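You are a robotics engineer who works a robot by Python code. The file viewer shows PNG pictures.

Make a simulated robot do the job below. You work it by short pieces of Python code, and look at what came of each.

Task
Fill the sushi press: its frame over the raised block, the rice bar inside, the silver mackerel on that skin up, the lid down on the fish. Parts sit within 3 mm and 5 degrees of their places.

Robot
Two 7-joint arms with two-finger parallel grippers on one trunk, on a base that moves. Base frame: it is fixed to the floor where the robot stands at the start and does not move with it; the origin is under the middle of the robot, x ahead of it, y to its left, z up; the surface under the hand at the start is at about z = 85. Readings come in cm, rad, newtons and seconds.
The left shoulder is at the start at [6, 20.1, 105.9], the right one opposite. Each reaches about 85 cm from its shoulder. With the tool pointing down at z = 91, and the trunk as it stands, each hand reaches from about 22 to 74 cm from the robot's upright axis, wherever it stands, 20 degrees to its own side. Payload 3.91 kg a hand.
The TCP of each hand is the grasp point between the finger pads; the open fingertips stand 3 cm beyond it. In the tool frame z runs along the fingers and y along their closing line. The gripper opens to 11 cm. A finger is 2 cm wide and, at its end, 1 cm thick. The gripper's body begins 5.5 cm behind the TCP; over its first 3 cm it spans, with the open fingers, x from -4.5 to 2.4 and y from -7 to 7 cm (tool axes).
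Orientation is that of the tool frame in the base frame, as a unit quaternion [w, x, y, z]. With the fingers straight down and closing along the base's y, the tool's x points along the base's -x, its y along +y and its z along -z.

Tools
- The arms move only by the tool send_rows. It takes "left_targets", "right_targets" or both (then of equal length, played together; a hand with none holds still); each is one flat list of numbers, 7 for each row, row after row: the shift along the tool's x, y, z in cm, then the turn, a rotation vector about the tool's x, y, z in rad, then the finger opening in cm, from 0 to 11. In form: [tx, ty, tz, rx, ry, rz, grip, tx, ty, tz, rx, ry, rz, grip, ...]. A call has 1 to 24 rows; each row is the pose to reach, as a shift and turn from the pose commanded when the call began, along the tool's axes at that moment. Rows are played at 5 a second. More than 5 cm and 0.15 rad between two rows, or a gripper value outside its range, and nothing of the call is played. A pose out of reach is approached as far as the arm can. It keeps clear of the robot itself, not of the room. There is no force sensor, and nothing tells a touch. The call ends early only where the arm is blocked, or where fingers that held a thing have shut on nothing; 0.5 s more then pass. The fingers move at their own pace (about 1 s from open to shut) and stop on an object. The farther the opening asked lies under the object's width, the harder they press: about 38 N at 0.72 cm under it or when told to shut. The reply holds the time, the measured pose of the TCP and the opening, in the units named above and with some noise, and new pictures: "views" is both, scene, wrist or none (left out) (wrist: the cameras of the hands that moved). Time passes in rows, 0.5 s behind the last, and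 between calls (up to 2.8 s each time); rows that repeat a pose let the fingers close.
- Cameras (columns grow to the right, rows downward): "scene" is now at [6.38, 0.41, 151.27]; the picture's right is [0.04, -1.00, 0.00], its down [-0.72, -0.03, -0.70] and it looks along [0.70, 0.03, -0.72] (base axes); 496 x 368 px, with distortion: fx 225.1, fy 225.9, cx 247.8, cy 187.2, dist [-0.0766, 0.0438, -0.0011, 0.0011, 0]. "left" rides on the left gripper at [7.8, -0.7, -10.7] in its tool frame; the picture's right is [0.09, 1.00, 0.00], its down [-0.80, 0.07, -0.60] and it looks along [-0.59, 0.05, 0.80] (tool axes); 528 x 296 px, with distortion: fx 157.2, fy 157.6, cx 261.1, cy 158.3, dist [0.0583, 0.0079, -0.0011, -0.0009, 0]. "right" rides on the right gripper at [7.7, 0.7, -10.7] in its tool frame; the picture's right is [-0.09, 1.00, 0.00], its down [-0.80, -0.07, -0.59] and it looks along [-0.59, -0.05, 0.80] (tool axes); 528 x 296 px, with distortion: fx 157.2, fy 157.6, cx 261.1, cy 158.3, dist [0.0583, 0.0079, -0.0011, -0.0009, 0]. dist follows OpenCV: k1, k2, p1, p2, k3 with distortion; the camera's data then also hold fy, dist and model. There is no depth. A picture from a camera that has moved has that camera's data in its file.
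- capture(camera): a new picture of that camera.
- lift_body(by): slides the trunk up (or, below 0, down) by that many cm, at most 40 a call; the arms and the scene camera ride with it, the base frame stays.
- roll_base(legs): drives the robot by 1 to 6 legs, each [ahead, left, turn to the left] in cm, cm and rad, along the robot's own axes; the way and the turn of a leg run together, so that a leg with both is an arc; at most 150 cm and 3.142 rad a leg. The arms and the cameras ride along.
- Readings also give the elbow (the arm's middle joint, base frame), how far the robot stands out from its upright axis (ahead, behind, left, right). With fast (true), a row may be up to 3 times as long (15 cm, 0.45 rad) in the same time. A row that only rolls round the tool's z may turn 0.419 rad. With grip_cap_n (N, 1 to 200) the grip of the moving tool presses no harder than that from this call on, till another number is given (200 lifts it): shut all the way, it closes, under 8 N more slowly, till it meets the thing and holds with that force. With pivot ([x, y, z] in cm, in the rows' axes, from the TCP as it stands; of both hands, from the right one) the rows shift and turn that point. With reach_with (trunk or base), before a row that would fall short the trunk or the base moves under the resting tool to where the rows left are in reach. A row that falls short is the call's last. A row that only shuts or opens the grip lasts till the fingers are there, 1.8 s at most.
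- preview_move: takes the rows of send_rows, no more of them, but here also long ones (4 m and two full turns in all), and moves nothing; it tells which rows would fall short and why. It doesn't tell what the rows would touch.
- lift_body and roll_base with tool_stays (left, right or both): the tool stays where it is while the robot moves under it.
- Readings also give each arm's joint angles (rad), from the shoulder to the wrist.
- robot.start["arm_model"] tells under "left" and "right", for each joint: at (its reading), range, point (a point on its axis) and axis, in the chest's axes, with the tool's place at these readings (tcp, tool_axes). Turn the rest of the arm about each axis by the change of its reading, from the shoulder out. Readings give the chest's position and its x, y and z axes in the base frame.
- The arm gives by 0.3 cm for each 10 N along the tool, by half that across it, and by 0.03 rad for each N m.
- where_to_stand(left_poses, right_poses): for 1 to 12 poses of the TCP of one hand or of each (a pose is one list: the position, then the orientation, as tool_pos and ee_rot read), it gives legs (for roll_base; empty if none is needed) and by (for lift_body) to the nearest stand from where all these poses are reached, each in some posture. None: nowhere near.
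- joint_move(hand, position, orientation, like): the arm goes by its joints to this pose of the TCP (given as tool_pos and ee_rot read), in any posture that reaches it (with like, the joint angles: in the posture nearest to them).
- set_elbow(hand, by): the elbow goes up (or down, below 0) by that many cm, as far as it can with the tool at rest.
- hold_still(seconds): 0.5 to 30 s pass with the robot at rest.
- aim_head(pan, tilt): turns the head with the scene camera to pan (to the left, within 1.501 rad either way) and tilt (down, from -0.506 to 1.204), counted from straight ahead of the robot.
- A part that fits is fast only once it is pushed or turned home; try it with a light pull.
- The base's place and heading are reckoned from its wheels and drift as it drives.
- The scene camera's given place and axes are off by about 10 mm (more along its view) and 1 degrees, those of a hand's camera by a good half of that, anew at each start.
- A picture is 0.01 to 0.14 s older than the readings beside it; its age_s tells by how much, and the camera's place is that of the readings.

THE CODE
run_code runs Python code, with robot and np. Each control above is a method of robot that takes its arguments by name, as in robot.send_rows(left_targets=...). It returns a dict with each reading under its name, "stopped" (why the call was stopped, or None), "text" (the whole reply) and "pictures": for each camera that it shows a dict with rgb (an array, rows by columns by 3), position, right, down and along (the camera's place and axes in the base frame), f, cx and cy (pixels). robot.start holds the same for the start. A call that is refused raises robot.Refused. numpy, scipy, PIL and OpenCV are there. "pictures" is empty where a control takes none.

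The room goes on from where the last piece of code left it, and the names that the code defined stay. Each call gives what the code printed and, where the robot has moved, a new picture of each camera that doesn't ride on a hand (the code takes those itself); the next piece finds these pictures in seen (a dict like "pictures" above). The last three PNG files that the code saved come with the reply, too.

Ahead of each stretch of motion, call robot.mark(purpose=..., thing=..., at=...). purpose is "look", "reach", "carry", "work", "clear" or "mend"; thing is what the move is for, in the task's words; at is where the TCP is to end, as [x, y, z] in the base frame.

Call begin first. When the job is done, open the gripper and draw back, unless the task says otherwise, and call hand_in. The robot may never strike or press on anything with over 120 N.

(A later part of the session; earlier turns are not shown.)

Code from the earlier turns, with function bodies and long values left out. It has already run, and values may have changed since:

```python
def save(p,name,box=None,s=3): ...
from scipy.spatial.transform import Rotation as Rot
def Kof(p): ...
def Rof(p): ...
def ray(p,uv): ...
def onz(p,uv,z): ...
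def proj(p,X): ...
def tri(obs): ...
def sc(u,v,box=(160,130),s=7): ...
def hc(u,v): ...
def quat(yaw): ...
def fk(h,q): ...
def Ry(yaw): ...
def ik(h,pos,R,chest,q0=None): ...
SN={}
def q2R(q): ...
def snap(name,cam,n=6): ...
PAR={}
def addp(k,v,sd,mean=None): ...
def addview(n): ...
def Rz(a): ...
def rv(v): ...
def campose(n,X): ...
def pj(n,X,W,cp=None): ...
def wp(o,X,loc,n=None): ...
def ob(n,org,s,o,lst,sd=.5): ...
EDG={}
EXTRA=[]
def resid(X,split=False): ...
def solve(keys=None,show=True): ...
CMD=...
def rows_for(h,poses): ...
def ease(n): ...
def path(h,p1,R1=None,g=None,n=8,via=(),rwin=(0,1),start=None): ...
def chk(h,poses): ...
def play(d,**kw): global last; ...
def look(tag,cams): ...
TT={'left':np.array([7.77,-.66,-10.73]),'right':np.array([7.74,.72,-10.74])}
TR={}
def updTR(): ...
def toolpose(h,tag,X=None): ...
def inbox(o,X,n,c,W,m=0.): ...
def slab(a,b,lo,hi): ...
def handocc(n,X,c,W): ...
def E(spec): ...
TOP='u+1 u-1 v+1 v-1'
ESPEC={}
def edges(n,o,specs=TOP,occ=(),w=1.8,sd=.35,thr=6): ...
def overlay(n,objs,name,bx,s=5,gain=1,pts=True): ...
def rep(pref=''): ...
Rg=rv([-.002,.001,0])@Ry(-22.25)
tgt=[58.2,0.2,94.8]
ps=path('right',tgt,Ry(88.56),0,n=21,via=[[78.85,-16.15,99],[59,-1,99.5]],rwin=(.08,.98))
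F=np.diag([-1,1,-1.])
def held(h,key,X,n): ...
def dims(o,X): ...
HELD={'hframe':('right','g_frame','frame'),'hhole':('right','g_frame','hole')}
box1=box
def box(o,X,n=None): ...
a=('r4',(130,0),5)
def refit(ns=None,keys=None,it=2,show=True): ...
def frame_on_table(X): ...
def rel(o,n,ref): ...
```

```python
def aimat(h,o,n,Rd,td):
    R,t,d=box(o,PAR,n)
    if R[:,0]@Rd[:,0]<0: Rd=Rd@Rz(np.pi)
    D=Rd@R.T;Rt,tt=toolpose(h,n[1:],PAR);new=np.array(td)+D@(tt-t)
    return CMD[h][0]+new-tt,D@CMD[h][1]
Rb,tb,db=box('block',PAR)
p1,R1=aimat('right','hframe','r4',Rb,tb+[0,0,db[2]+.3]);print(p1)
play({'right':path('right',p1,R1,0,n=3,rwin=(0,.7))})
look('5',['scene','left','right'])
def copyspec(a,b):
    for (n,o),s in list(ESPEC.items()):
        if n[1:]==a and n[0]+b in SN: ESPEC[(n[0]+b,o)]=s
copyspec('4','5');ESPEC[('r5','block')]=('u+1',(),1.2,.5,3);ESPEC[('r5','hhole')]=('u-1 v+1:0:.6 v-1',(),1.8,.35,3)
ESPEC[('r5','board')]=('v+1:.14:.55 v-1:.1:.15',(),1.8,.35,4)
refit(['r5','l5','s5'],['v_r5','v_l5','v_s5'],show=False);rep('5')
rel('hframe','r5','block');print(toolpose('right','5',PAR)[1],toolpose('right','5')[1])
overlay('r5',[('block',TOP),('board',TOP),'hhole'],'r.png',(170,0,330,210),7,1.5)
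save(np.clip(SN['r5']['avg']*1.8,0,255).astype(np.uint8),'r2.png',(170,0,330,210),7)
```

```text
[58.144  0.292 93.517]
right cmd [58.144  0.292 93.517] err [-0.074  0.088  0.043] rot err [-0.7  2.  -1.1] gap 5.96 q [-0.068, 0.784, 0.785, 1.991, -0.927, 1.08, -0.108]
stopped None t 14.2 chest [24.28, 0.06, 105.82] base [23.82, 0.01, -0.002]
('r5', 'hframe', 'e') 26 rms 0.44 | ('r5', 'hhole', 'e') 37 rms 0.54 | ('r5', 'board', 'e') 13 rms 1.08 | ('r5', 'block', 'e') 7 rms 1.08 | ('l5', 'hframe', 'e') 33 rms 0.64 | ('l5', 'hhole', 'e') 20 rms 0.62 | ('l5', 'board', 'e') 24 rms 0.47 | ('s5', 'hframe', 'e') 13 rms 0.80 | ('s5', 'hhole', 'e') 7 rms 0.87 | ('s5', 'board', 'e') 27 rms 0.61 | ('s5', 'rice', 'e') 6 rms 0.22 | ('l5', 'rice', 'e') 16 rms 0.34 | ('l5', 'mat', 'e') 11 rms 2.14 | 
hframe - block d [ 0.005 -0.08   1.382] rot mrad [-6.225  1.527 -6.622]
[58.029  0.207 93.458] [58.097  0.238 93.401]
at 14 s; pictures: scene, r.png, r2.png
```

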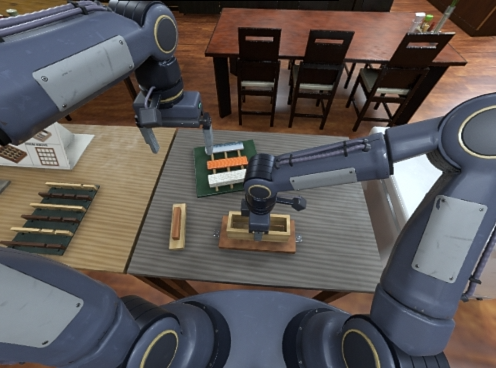

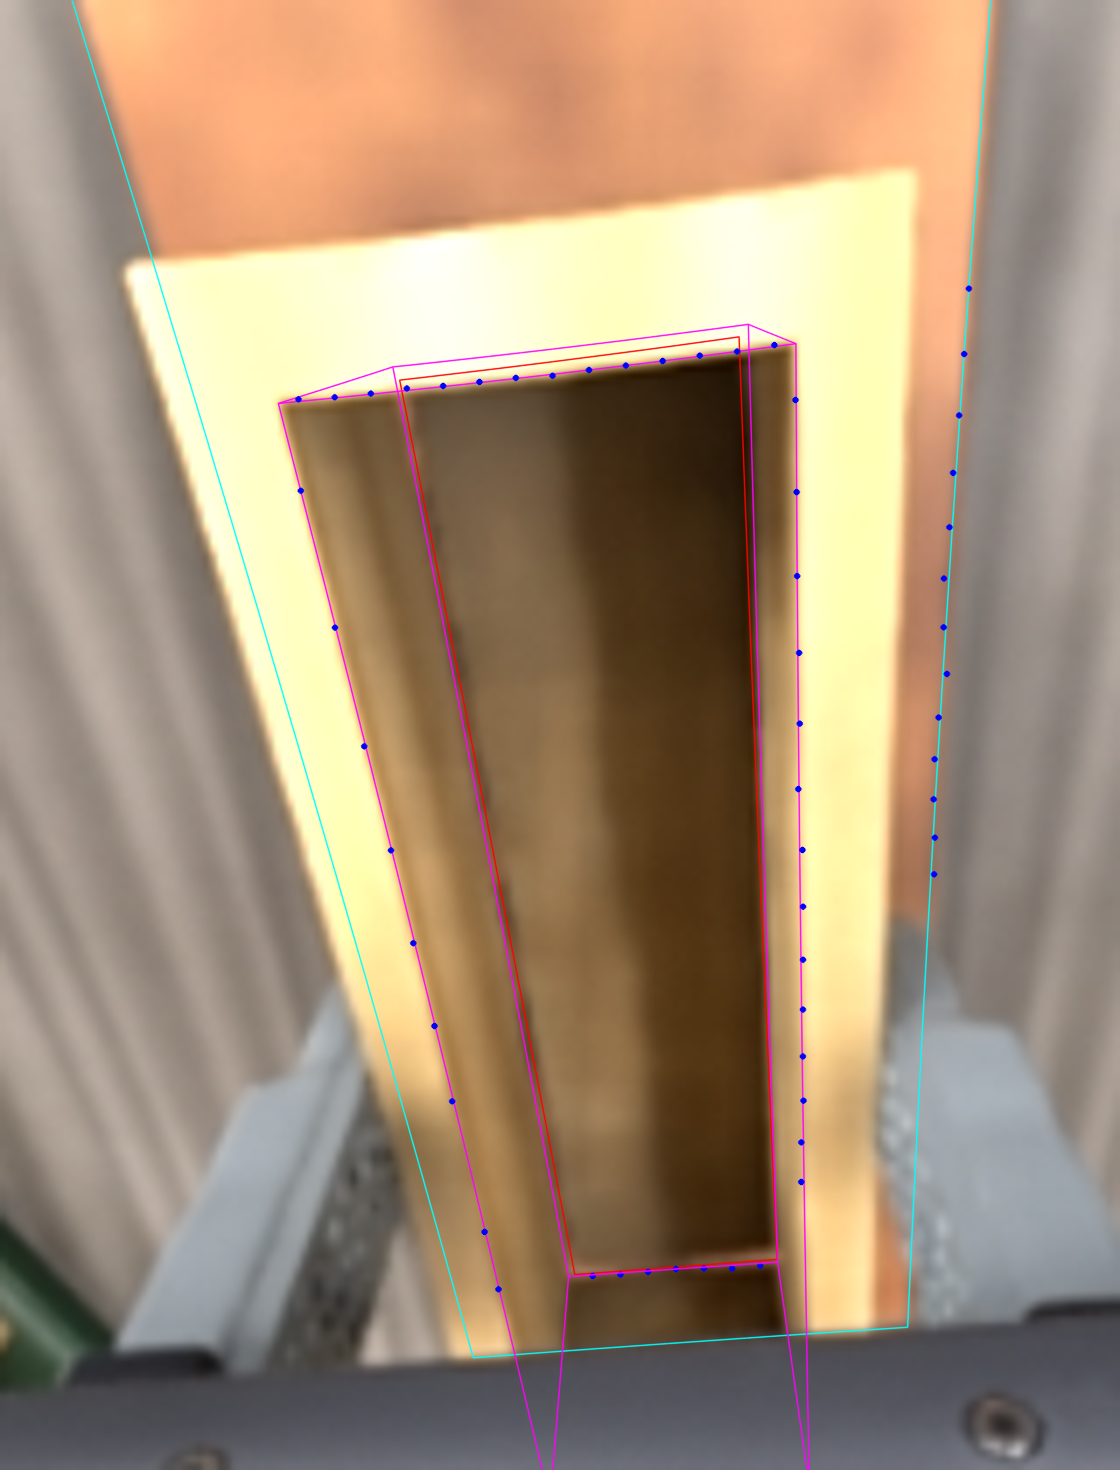

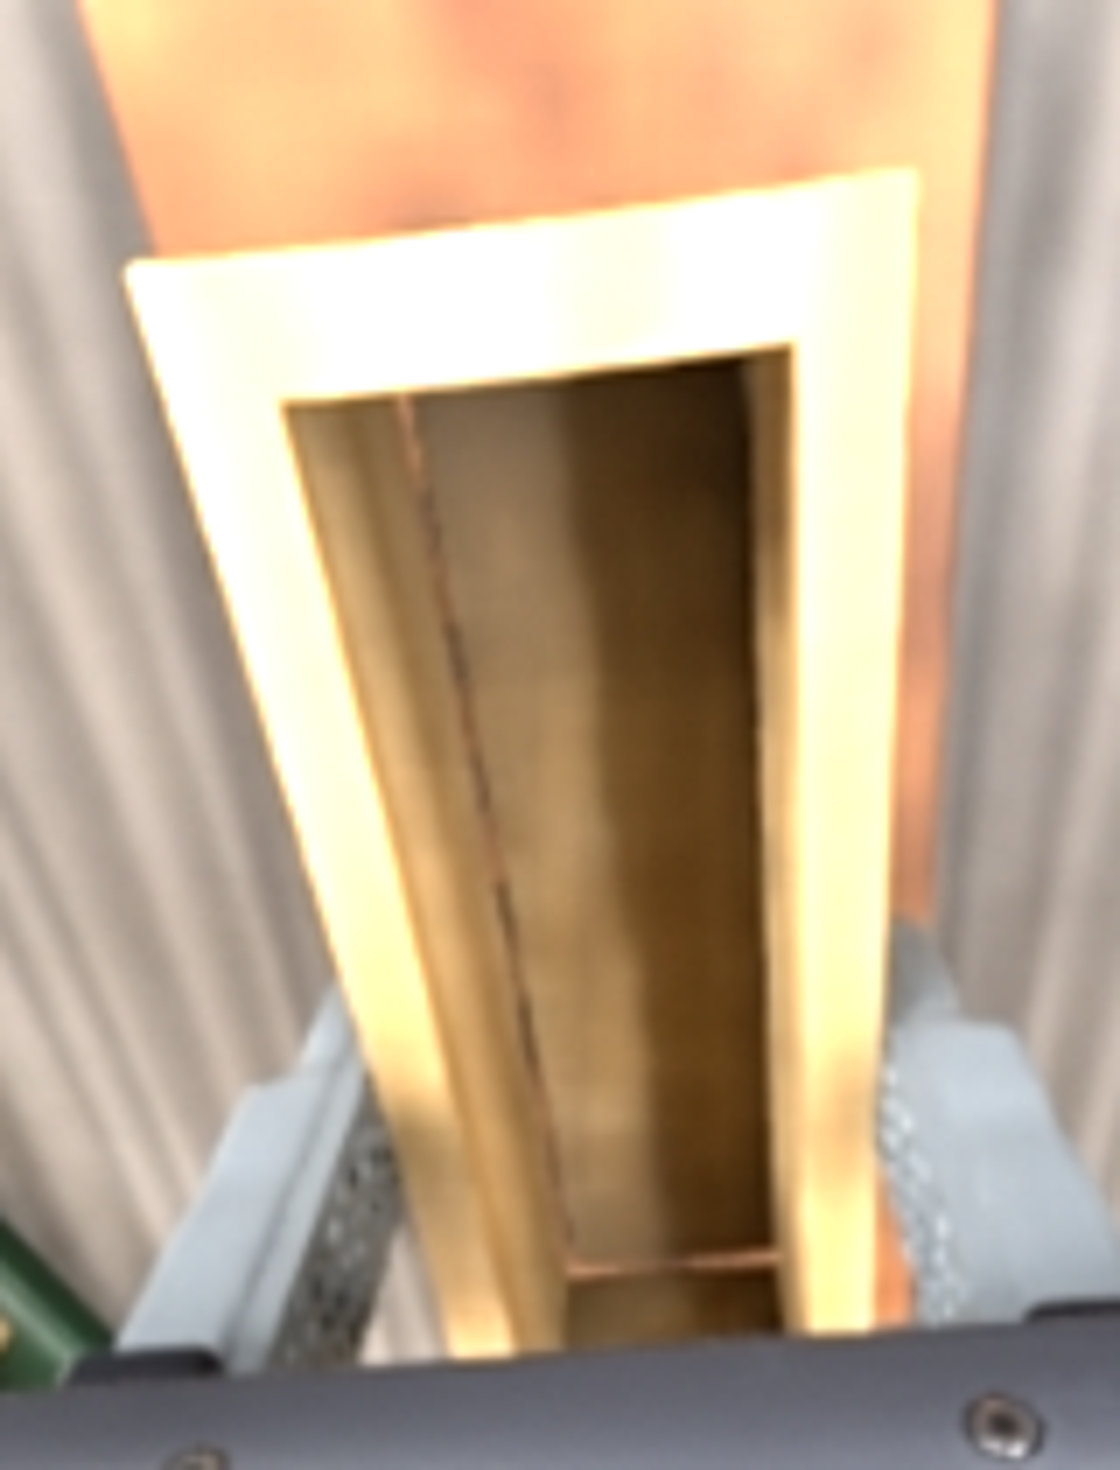

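```python
ESPEC.pop(('r5','block'));EDG.pop(('r5','block'))
for n in('l1','l4','l5'): ESPEC.pop((n,'mat'),None);EDG.pop((n,'mat'),None)
ESPEC[('r5','board')]=('v+1:.04:.3 v-1:.03:.09',(),1.8,.35,4);ESPEC[('r4','board')]=('v+1:.03:.3 v-1:.03:.105',(),1.8,.35,4)
refit(['r5','l5','s5','r4'],show=('zt','board','block','frame_d','g_'));rep('5')
rel('hframe','r4','block');rel('hframe','r5','block');print(toolpose('right','5',PAR)[1],toolpose('right','5')[1])
```

```text
cost 229.71538851129986 1658
zt [84.96] +- [0.13]
board_p [58.053  0.284 88.475] +- [0.042 0.037 0.1  ]
board_d [21.882  9.878  1.78 ] +- [0.043 0.023 0.047]
block_d [14.833  4.059  1.246] +- [0.035 0.014 0.031]
frame_d [16.709  5.961  5.125  0.893] +- [0.038 0.014 0.025 0.003]
g_frame [ 0.053  0.004 -5.268  0.004 -0.003 -0.001] +- [0.037 0.018 0.117 0.002 0.002 0.002]
('r5', 'hframe', 'e') 26 rms 0.42 | ('r5', 'hhole', 'e') 36 rms 0.52 | ('r5', 'board', 'e') 19 rms 0.45 | ('l5', 'hframe', 'e') 35 rms 0.60 | ('l5', 'hhole', 'e') 20 rms 0.56 | ('l5', 'board', 'e') 24 rms 0.49 | ('s5', 'hframe', 'e') 13 rms 0.30 | ('s5', 'hhole', 'e') 7 rms 0.52 | ('s5', 'board', 'e') 27 rms 0.51 | ('s5', 'rice', 'e') 6 rms 0.32 | ('l5', 'rice', 'e') 16 rms 0.31 | 
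hframe - block d [ 0.012 -0.071  2.834] rot mrad [5.    7.446 4.947]
hframe - block d [ 0.025 -0.028  1.551] rot mrad [-3.969  0.099 -4.981]
[58.058  0.238 93.558] [58.097  0.238 93.401]
at 14 s; pictures: none, as the robot has not moved
```

```python
p0,R0,_=CMD['right'];R1=rv([.002,0,.003])@R0
ps=[(p0+[-.02,.03,-dz],R1,0.) for dz in (.15,.5,1.0,1.4,1.6)]
robot.mark(purpose='carry',thing='frame of the sushi press',at=[float(x) for x in ps[-1][0]])
play({'right':ps})
look('6',['scene','left','right']);copyspec('5','6')
refit(['r6','l6','s6'],['v_r6','v_l6','v_s6'],show=False);rep('6')
rel('hframe','r6','block');print(toolpose('right','6',PAR)[1],toolpose('right','6')[1])
overlay('r6',[('board',TOP),('hhole',TOP)],'r.png',(170,0,330,210),6,1.4,False)
overlay('s6',['board','hframe'],'s.png',(200,180,320,280),10,1,False)
```

```text
right cmd [58.124  0.322 91.917] err [-0.134  0.028  0.233] rot err [ 0.1  1.9 -6.9] gap 5.96 q [-0.075, 0.81, 0.759, 2.0, -0.956, 1.049, -0.087]
stopped None t 15.4 chest [24.26, 0.03, 105.84] base [23.82, 0.01, -0.002]
('r6', 'hframe', 'e') 26 rms 0.43 | ('r6', 'hhole', 'e') 35 rms 0.57 | ('r6', 'board', 'e') 18 rms 1.20 | ('l6', 'hframe', 'e') 32 rms 0.63 | ('l6', 'hhole', 'e') 19 rms 0.31 | ('l6', 'board', 'e') 24 rms 0.55 | ('s6', 'hframe', 'e') 12 rms 0.32 | ('s6', 'hhole', 'e') 8 rms 0.53 | ('s6', 'board', 'e') 26 rms 0.91 | ('s6', 'rice', 'e') 6 rms 0.35 | ('l6', 'rice', 'e') 16 rms 0.31 | 
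hframe - block d [-0.012  0.073  0.194] rot mrad [-1.292 -0.739 -5.178]
[58.016  0.325 92.202] [57.995  0.395 92.137]
at 15 s; pictures: scene, r.png, s.png
```

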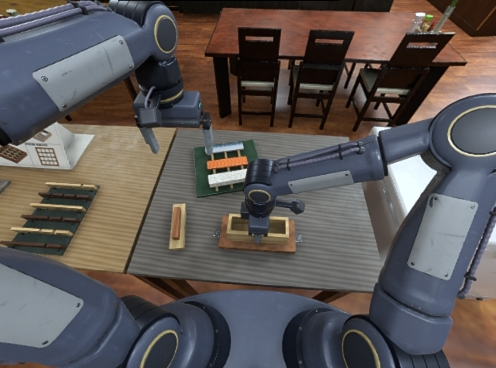

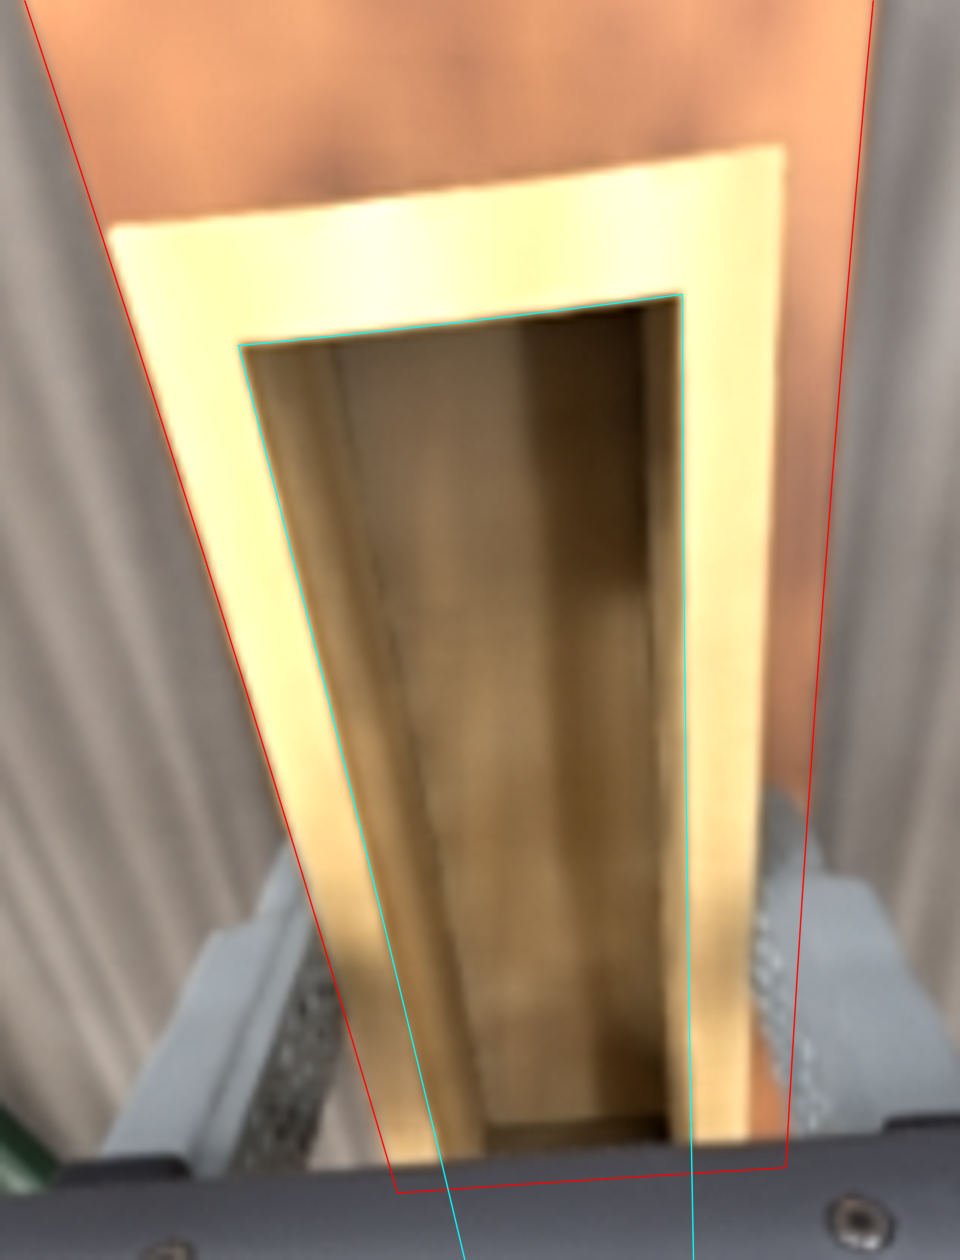

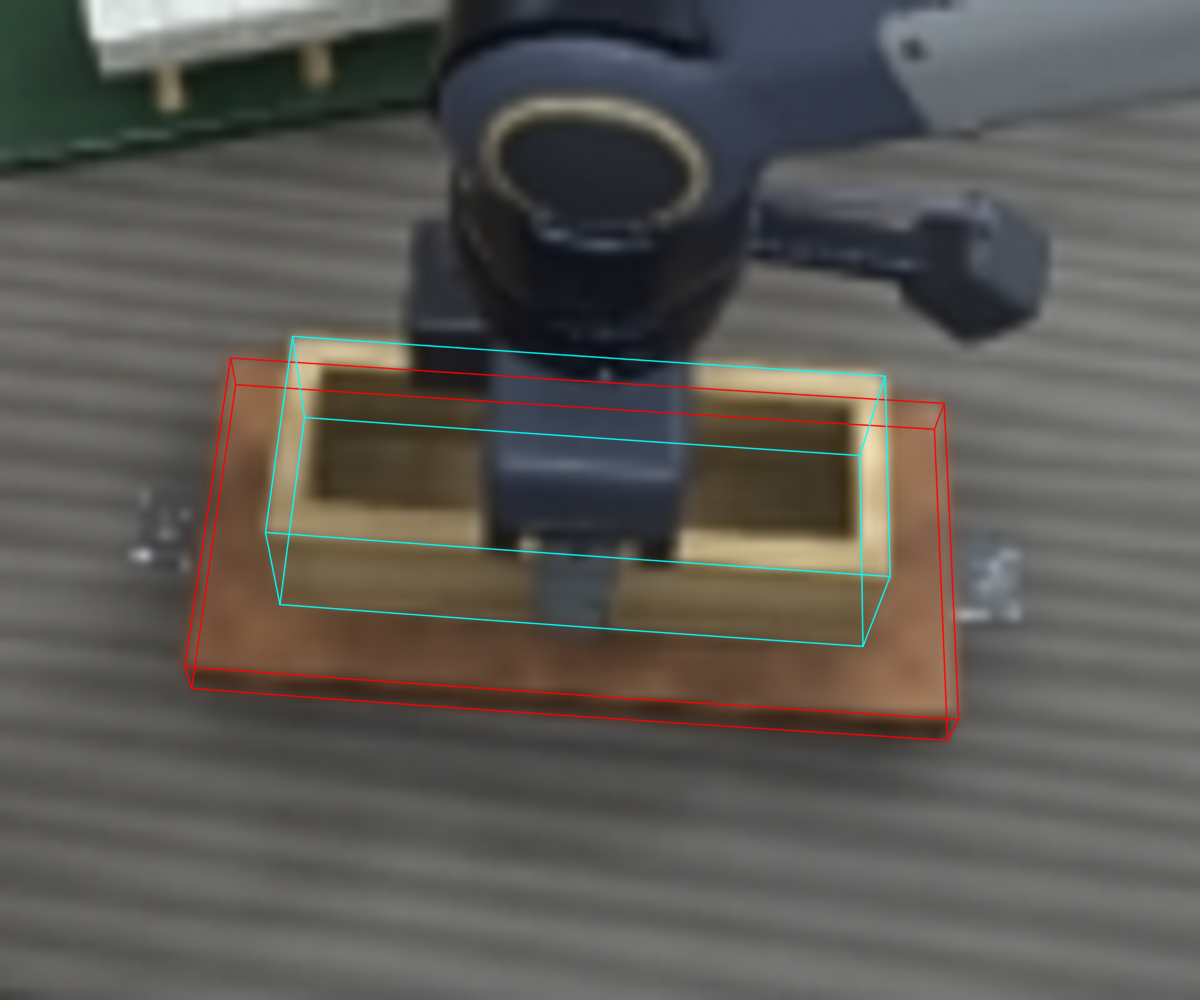

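```python
def vis(h,pos,yaw,g):
    R=Ry(yaw);c=np.array(pos)+R@TT[h];Rc=R@TR[h];out=[]
    for nm,W in [('frame',wp('block',PAR,[[u,0,4] for u in(-1,0,1)])),('rice',wp('rice',PAR,[[u,0,1] for u in(-1,0,1)])),('mack',wp('mack',PAR,[[u,0,1] for u in(-1,0,1)]))]:
        uv=pj('r6',PAR,W,(Rc,c));a=TT[h];b=(W-pos)@R;o=np.zeros(3,bool);k=g/2
        for lo,hi in [([-1,k,-6],[1,k+1,3]),([-1,-k-1,-6],[1,-k,3]),([-1.1,k,-6],[1.1,k+1.9,1]),([-1.1,-k-1.9,-6],[1.1,-k,1]),([-4.5,-7,-12],[2.4,7,-5.5])]: o|=slab(a,b,np.array(lo)-.1,np.array(hi)+.1)
        out.append((nm,uv[1].round().astype(int).tolist(),o.astype(int).tolist()))
    return out
for pos,yaw in [([63,-21,103],20),([63,-21,103],0),([64,-20,102],-5),([66,-20,102],5),([66,-20,106],50),([66,-18,108],55)]: print(pos,yaw,vis('right',np.array(pos,float),yaw,8))
```

```text
[63, -21, 103] 20 [('frame', [422, 111], [0, 0, 0]), ('rice', [375, 196], [1, 1, 1]), ('mack', [349, 226], [1, 1, 1])]
[63, -21, 103] 0 [('frame', [462, 38], [0, 0, 0]), ('rice', [433, 161], [0, 0, 0]), ('mack', [410, 203], [1, 1, 1])]
[64, -20, 102] -5 [('frame', [478, -2], [0, 0, 0]), ('rice', [452, 147], [0, 0, 0]), ('mack', [429, 195], [1, 1, 0])]
[66, -20, 102] 5 [('frame', [479, 20], [0, 0, 0]), ('rice', [426, 163], [0, 0, 0]), ('mack', [398, 206], [1, 1, 1])]
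[66, -20, 106] 50 [('frame', [369, 149], [0, 0, 0]), ('rice', [309, 205], [1, 1, 1]), ('mack', [278, 225], [1, 1, 1])]
[66, -18, 108] 55 [('frame', [351, 144], [0, 0, 0]), ('rice', [294, 198], [1, 1, 1]), ('mack', [263, 218], [1, 1, 1])]
at 15 s; pictures: none, as the robot has not moved
```

```python
tgt=np.array([70,-20,105.]);print(vis('right',tgt,10,8.))
p0,R0,_=CMD['right']
ps=[(p0+[0,0,.0],R0,8.)]
ps+=path('right',tgt,Ry(10),8.,n=17,via=[p0+[0,0,9],p0+[1,-2,14]],rwin=(.2,1),start=ps[0])
print(chk('right',ps));print([p[0].round(1).tolist() for p in ps[:7]]);print(robot.preview_move(right_targets=rows_for('right',ps))['text'])
robot.mark(purpose='clear',thing='frame of the sushi press',at=tgt.tolist())
play({'right':ps})
look('7',['scene','left','right'])
addp('sframe_p',PAR['board_p'],[.1,.1,.6])
box2=box
def box(o,X,n=None):
    if o in('sframe','shole'):
        p=X['sframe_p'];return Rz(np.radians(p[2])),np.array([p[0],p[1],X['zt'][0]+X['board_d'][2]]),dims(o[1:],X)
    return box2(o,X,n)
overlay('r7',['sframe','board'],'r.png',(330,0,528,210),6);overlay('l7',['sframe','board'],'l.png',(80,0,280,100),6);overlay('s7',['sframe','board'],'s.png',(180,130,320,270),8)
```

```text
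[('frame', [479, -10], [0, 0, 0]), ('rice', [413, 148], [0, 0, 0]), ('mack', [383, 193], [1, 1, 1])]
(np.float64(2.8154754016815327), 0.13329078863910052)
[[58.1, 0.3, 91.9], [58.1, 0.3, 92.6], [58.1, 0.3, 93.6], [58.2, 0.2, 94.9], [58.3, 0.1, 96.2], [58.4, -0.2, 97.6], [58.7, -0.7, 99.1]]
every row is in reach
right cmd [ 70. -20. 105.] err [-0.07 -0.09 -0.01] rot err [3.8 2.3 3.7] gap 7.96 q [0.272, 0.414, 0.585, 1.644, -0.579, 1.306, 0.304]
stopped None t 20.1 chest [24.27, 0.01, 105.9] base [23.82, 0.01, -0.002]
at 20 s; pictures: scene, r.png, l.png, s.png
```

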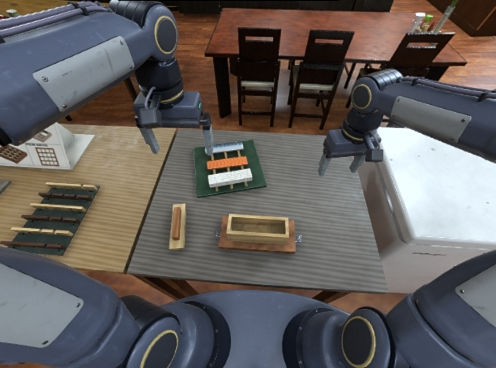

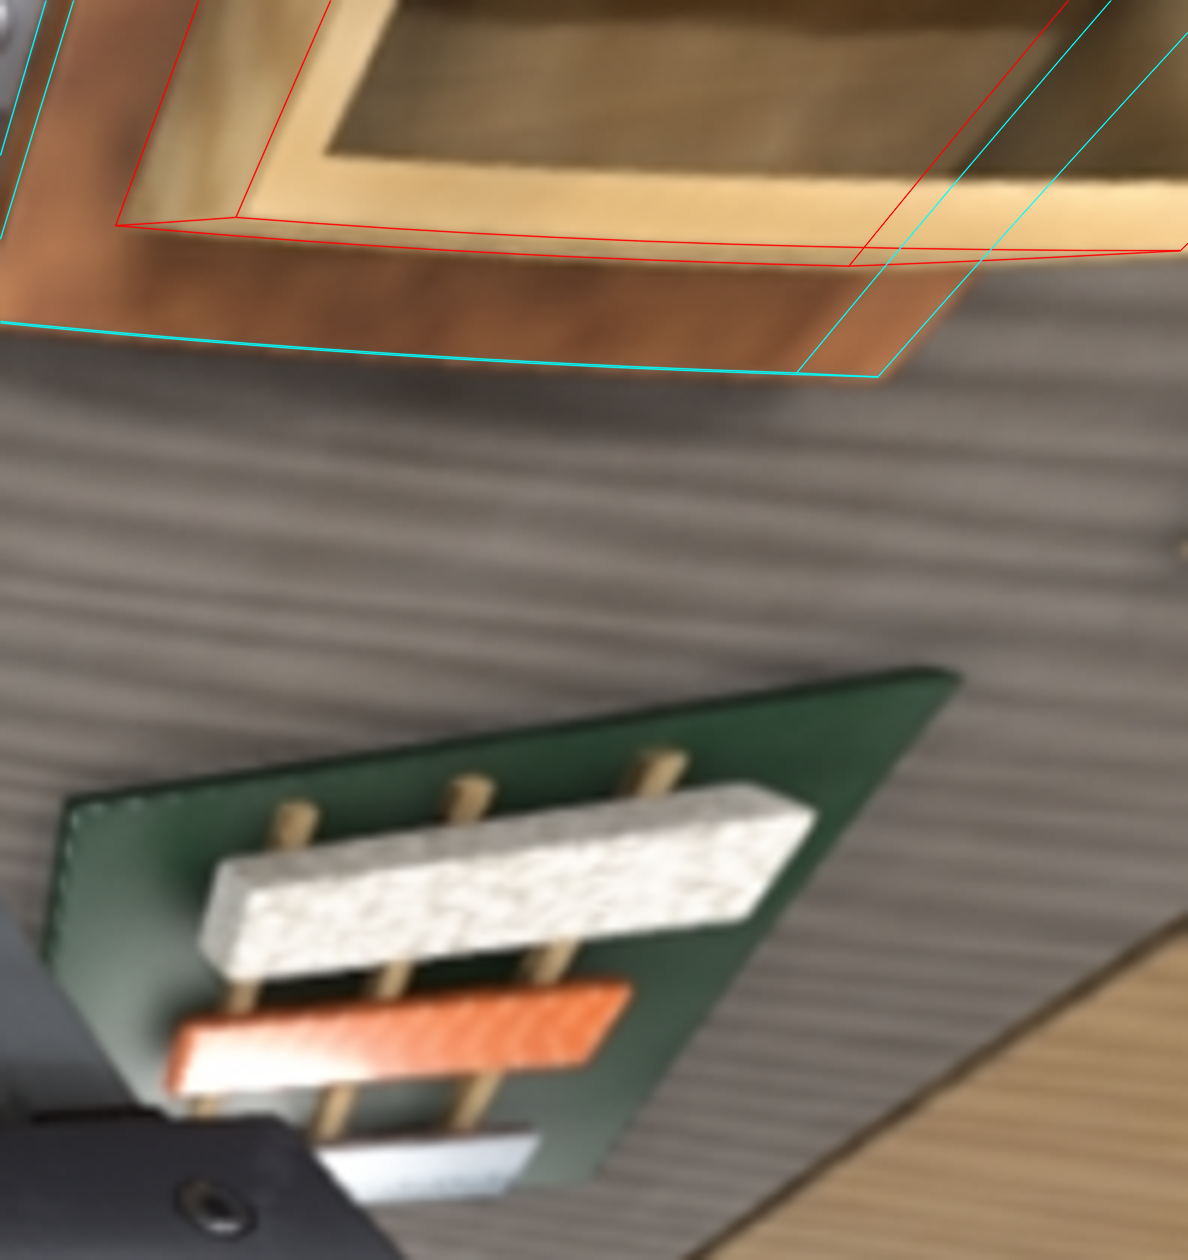

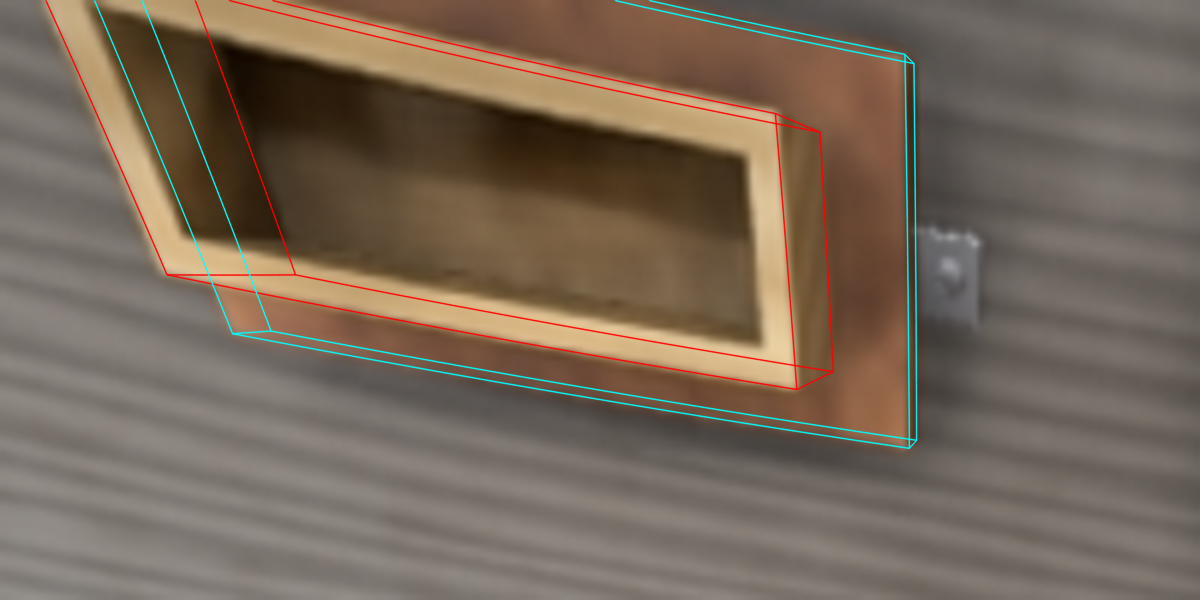

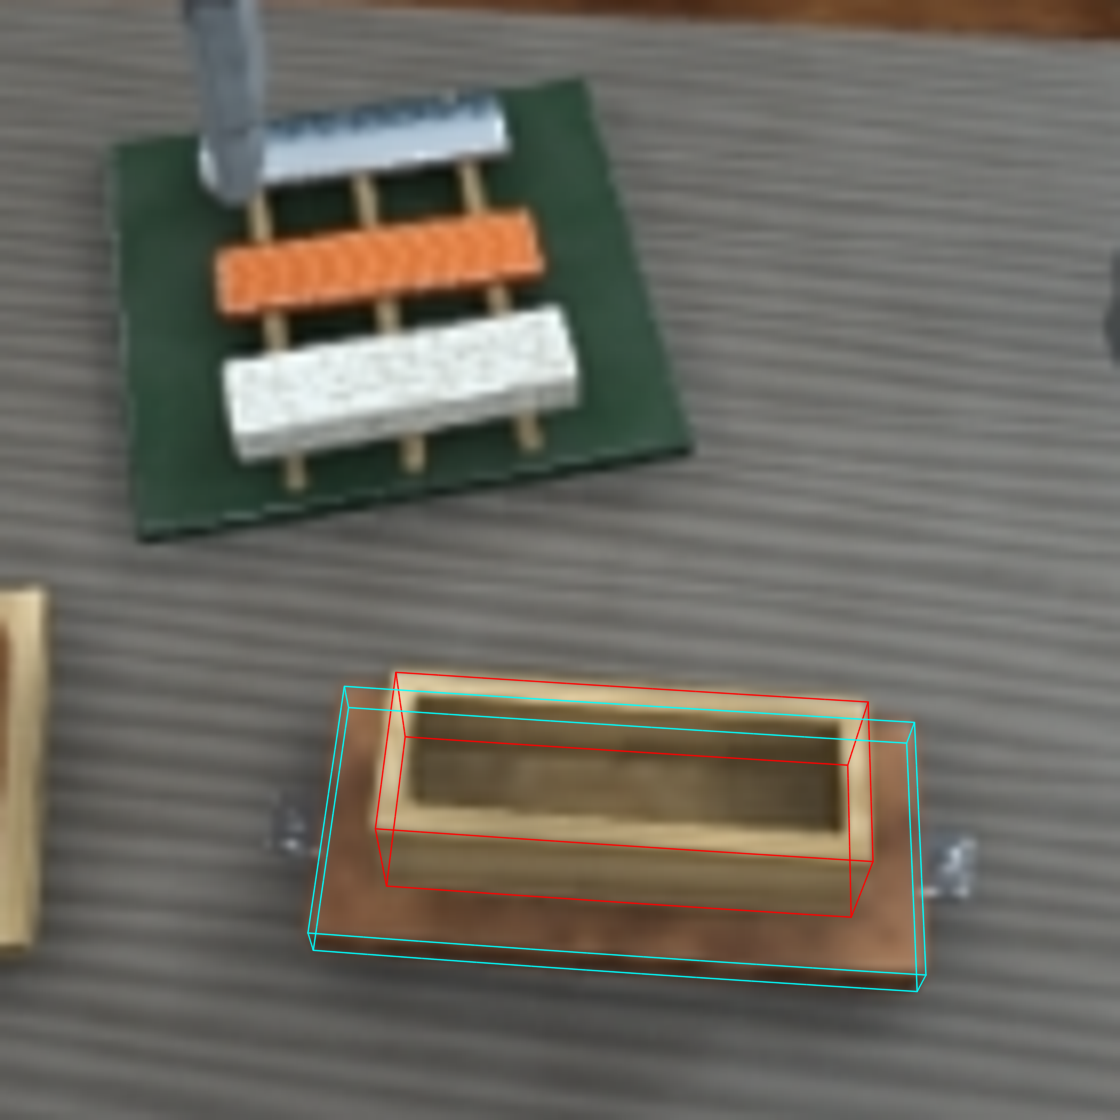

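```python
a=('r7',(330,0),6)
ob(*a,'rice',[(-1,1,0,219,861),(-1,-1,0,199,942),(-1,1,1,248,896),(-1,-1,1,228,984),(1,1,0,746,781),(1,1,1,820,812),(1,-1,1,746,917)],.6)
edges('r7','sframe','u-1 v-0',w=2.2);edges('r7','shole','u-1 v-1',w=2.2);edges('r7','board','v-1',w=2.2);edges('r7','rice','v-1 v+0 u-0 u+1',w=2.2)
edges('l7','sframe',TOP+' u+0');edges('l7','shole');edges('l7','board','v-1 u+1');edges('l7','rice','v-1 u+1')
edges('s7','sframe');edges('s7','shole');edges('s7','board','u+1 u-1 v+1');edges('s7','rice','v-1 u+1 u-1 v+0')
refit(['r7','l7','s7'],show=('cam','zt','zr','board','block','frame_d','sframe','rice'));rep('7')
rp=PAR['rice_p'];tgt=np.array([rp[0],rp[1],95.])
ps=path('left',tgt,Ry(rp[2]-180),6.2,n=14,via=[[75,11,108]],rwin=(0,.95))
print(chk('left',ps));print(robot.preview_move(left_targets=rows_for('left',ps))['text'])
robot.mark(purpose='reach',thing='rice bar',at=tgt.tolist())
play({'left':ps})
look('8',['scene','left','right'])
print(toolpose('left','8'))
overlay('l8',['rice','sal','mack'],'l.png',(130,0,500,220),4);overlay('r8',['rice'],'r.png',(330,60,528,240),6)
```

```text
cost 322.9896808823629 2279
cam_scene [-1.579 -0.685  2.294  0.001 -0.003 -0.006] +- [0.155 0.141 0.127 0.002 0.002 0.002]
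cam_left [ 0.123 -0.766  0.781  0.006  0.    -0.003] +- [0.018 0.063 0.096 0.001 0.001 0.001]
cam_right [ 0.152 -0.214 -0.04   0.01  -0.005  0.008] +- [0.026 0.063 0.097 0.001 0.001 0.001]
zt [84.902] +- [0.125]
board_p [58.054  0.313 88.448] +- [0.034 0.03  0.087]
board_d [21.882  9.893  1.847] +- [0.037 0.019 0.041]
block_d [14.834  4.062  1.233] +- [0.032 0.014 0.03 ]
frame_d [16.719  5.964  5.173  0.894] +- [0.027 0.011 0.02  0.003]
zr [1.876] +- [0.071]
rice_p [ 77.134  10.047 104.613] +- [0.056 0.043 0.14 ]
rice_d [14.586  3.822  2.035] +- [0.041 0.038 0.048]
sframe_p [58.019  0.373 88.368] +- [0.034 0.032 0.1  ]
('r7', 'rice', 'pt') 14 rms 0.79 | ('r7', 'sframe', 'e') 20 rms 0.30 | ('r7', 'shole', 'e') 18 rms 0.35 | ('r7', 'board', 'e') 14 rms 0.70 | ('r7', 'rice', 'e') 36 rms 0.35 | ('l7', 'sframe', 'e') 53 rms 0.86 | ('l7', 'shole', 'e') 44 rms 0.39 | ('l7', 'board', 'e') 25 rms 0.61 | ('l7', 'rice', 'e') 16 rms 0.34 | ('s7', 'sframe', 'e') 37 rms 0.41 | ('s7', 'shole', 'e') 32 rms 0.46 | ('s7', 'board', 'e') 27 rms 0.72 | ('s7', 'rice', 'e') 24 rms 0.25 | 
(np.float64(2.412027039187726), 0.13028657634684165)
every row is in reach
left cmd [77.134 10.047 95.   ] err [-0.014 -0.017  0.15 ] rot err [-0.   0.   1.6] gap 6.22 q [-0.126, 0.777, 0.222, 1.44, -0.552, 1.11, -0.728]
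stopped None t 23.9 chest [24.32, -0.01, 105.9] base [23.82, 0.01, -0.002]
(array([[-0.252,  0.968,  0.001],
       [ 0.968,  0.252, -0.002],
       [-0.002,  0.   , -1.   ]]), array([77.123, 10.005, 95.307]))
at 24 s; pictures: scene, l.png, r.png
```

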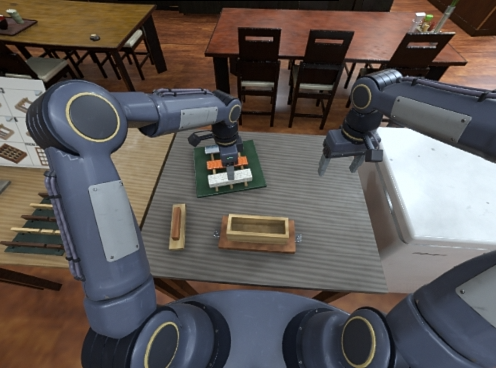

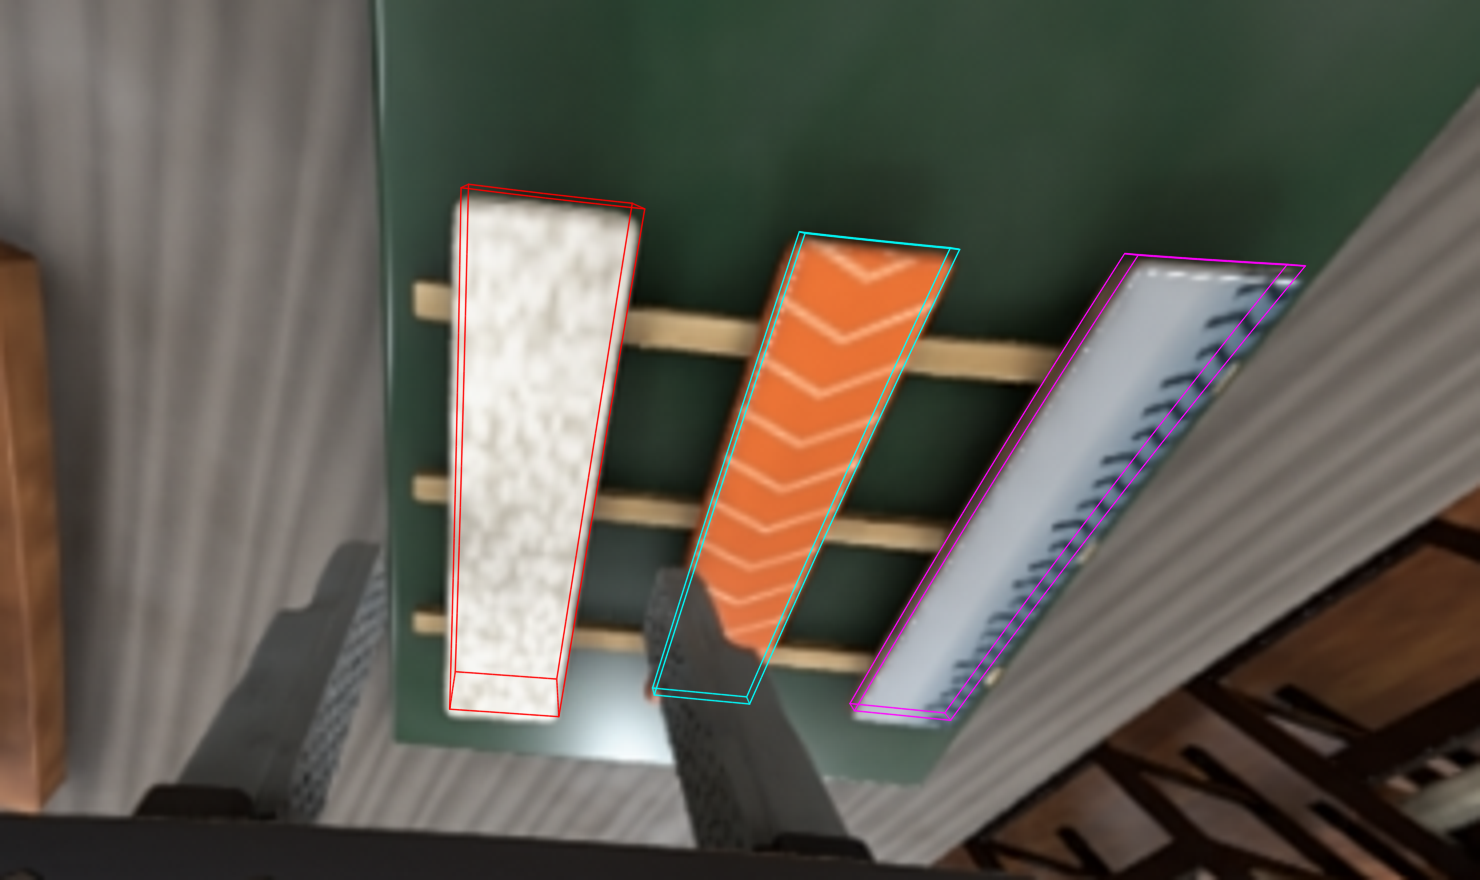

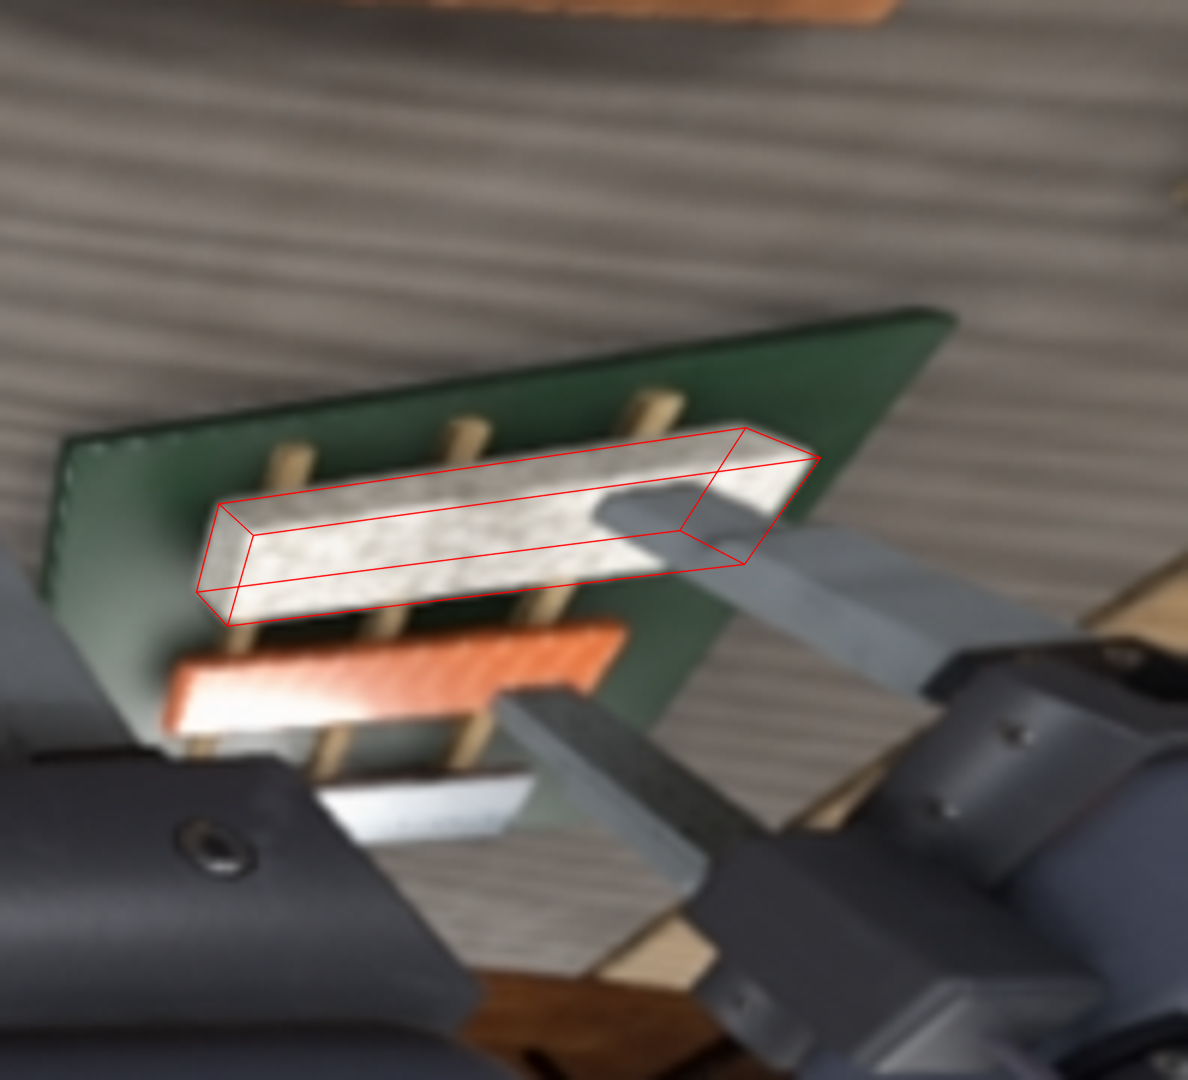

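```python
def gam(p,g=.7): return (255*(p['avg']/255)**g).astype(np.uint8)
save(gam(SN['l8']),'l.png',(205,40,345,195),9)
save(gam(SN['l8']),'l2.png',(320,45,470,195),9)
save(gam(SN['r8']),'r.png',(350,115,480,210),11)
```

```text
at 24 s; pictures: l.png, l2.png, r.png
```

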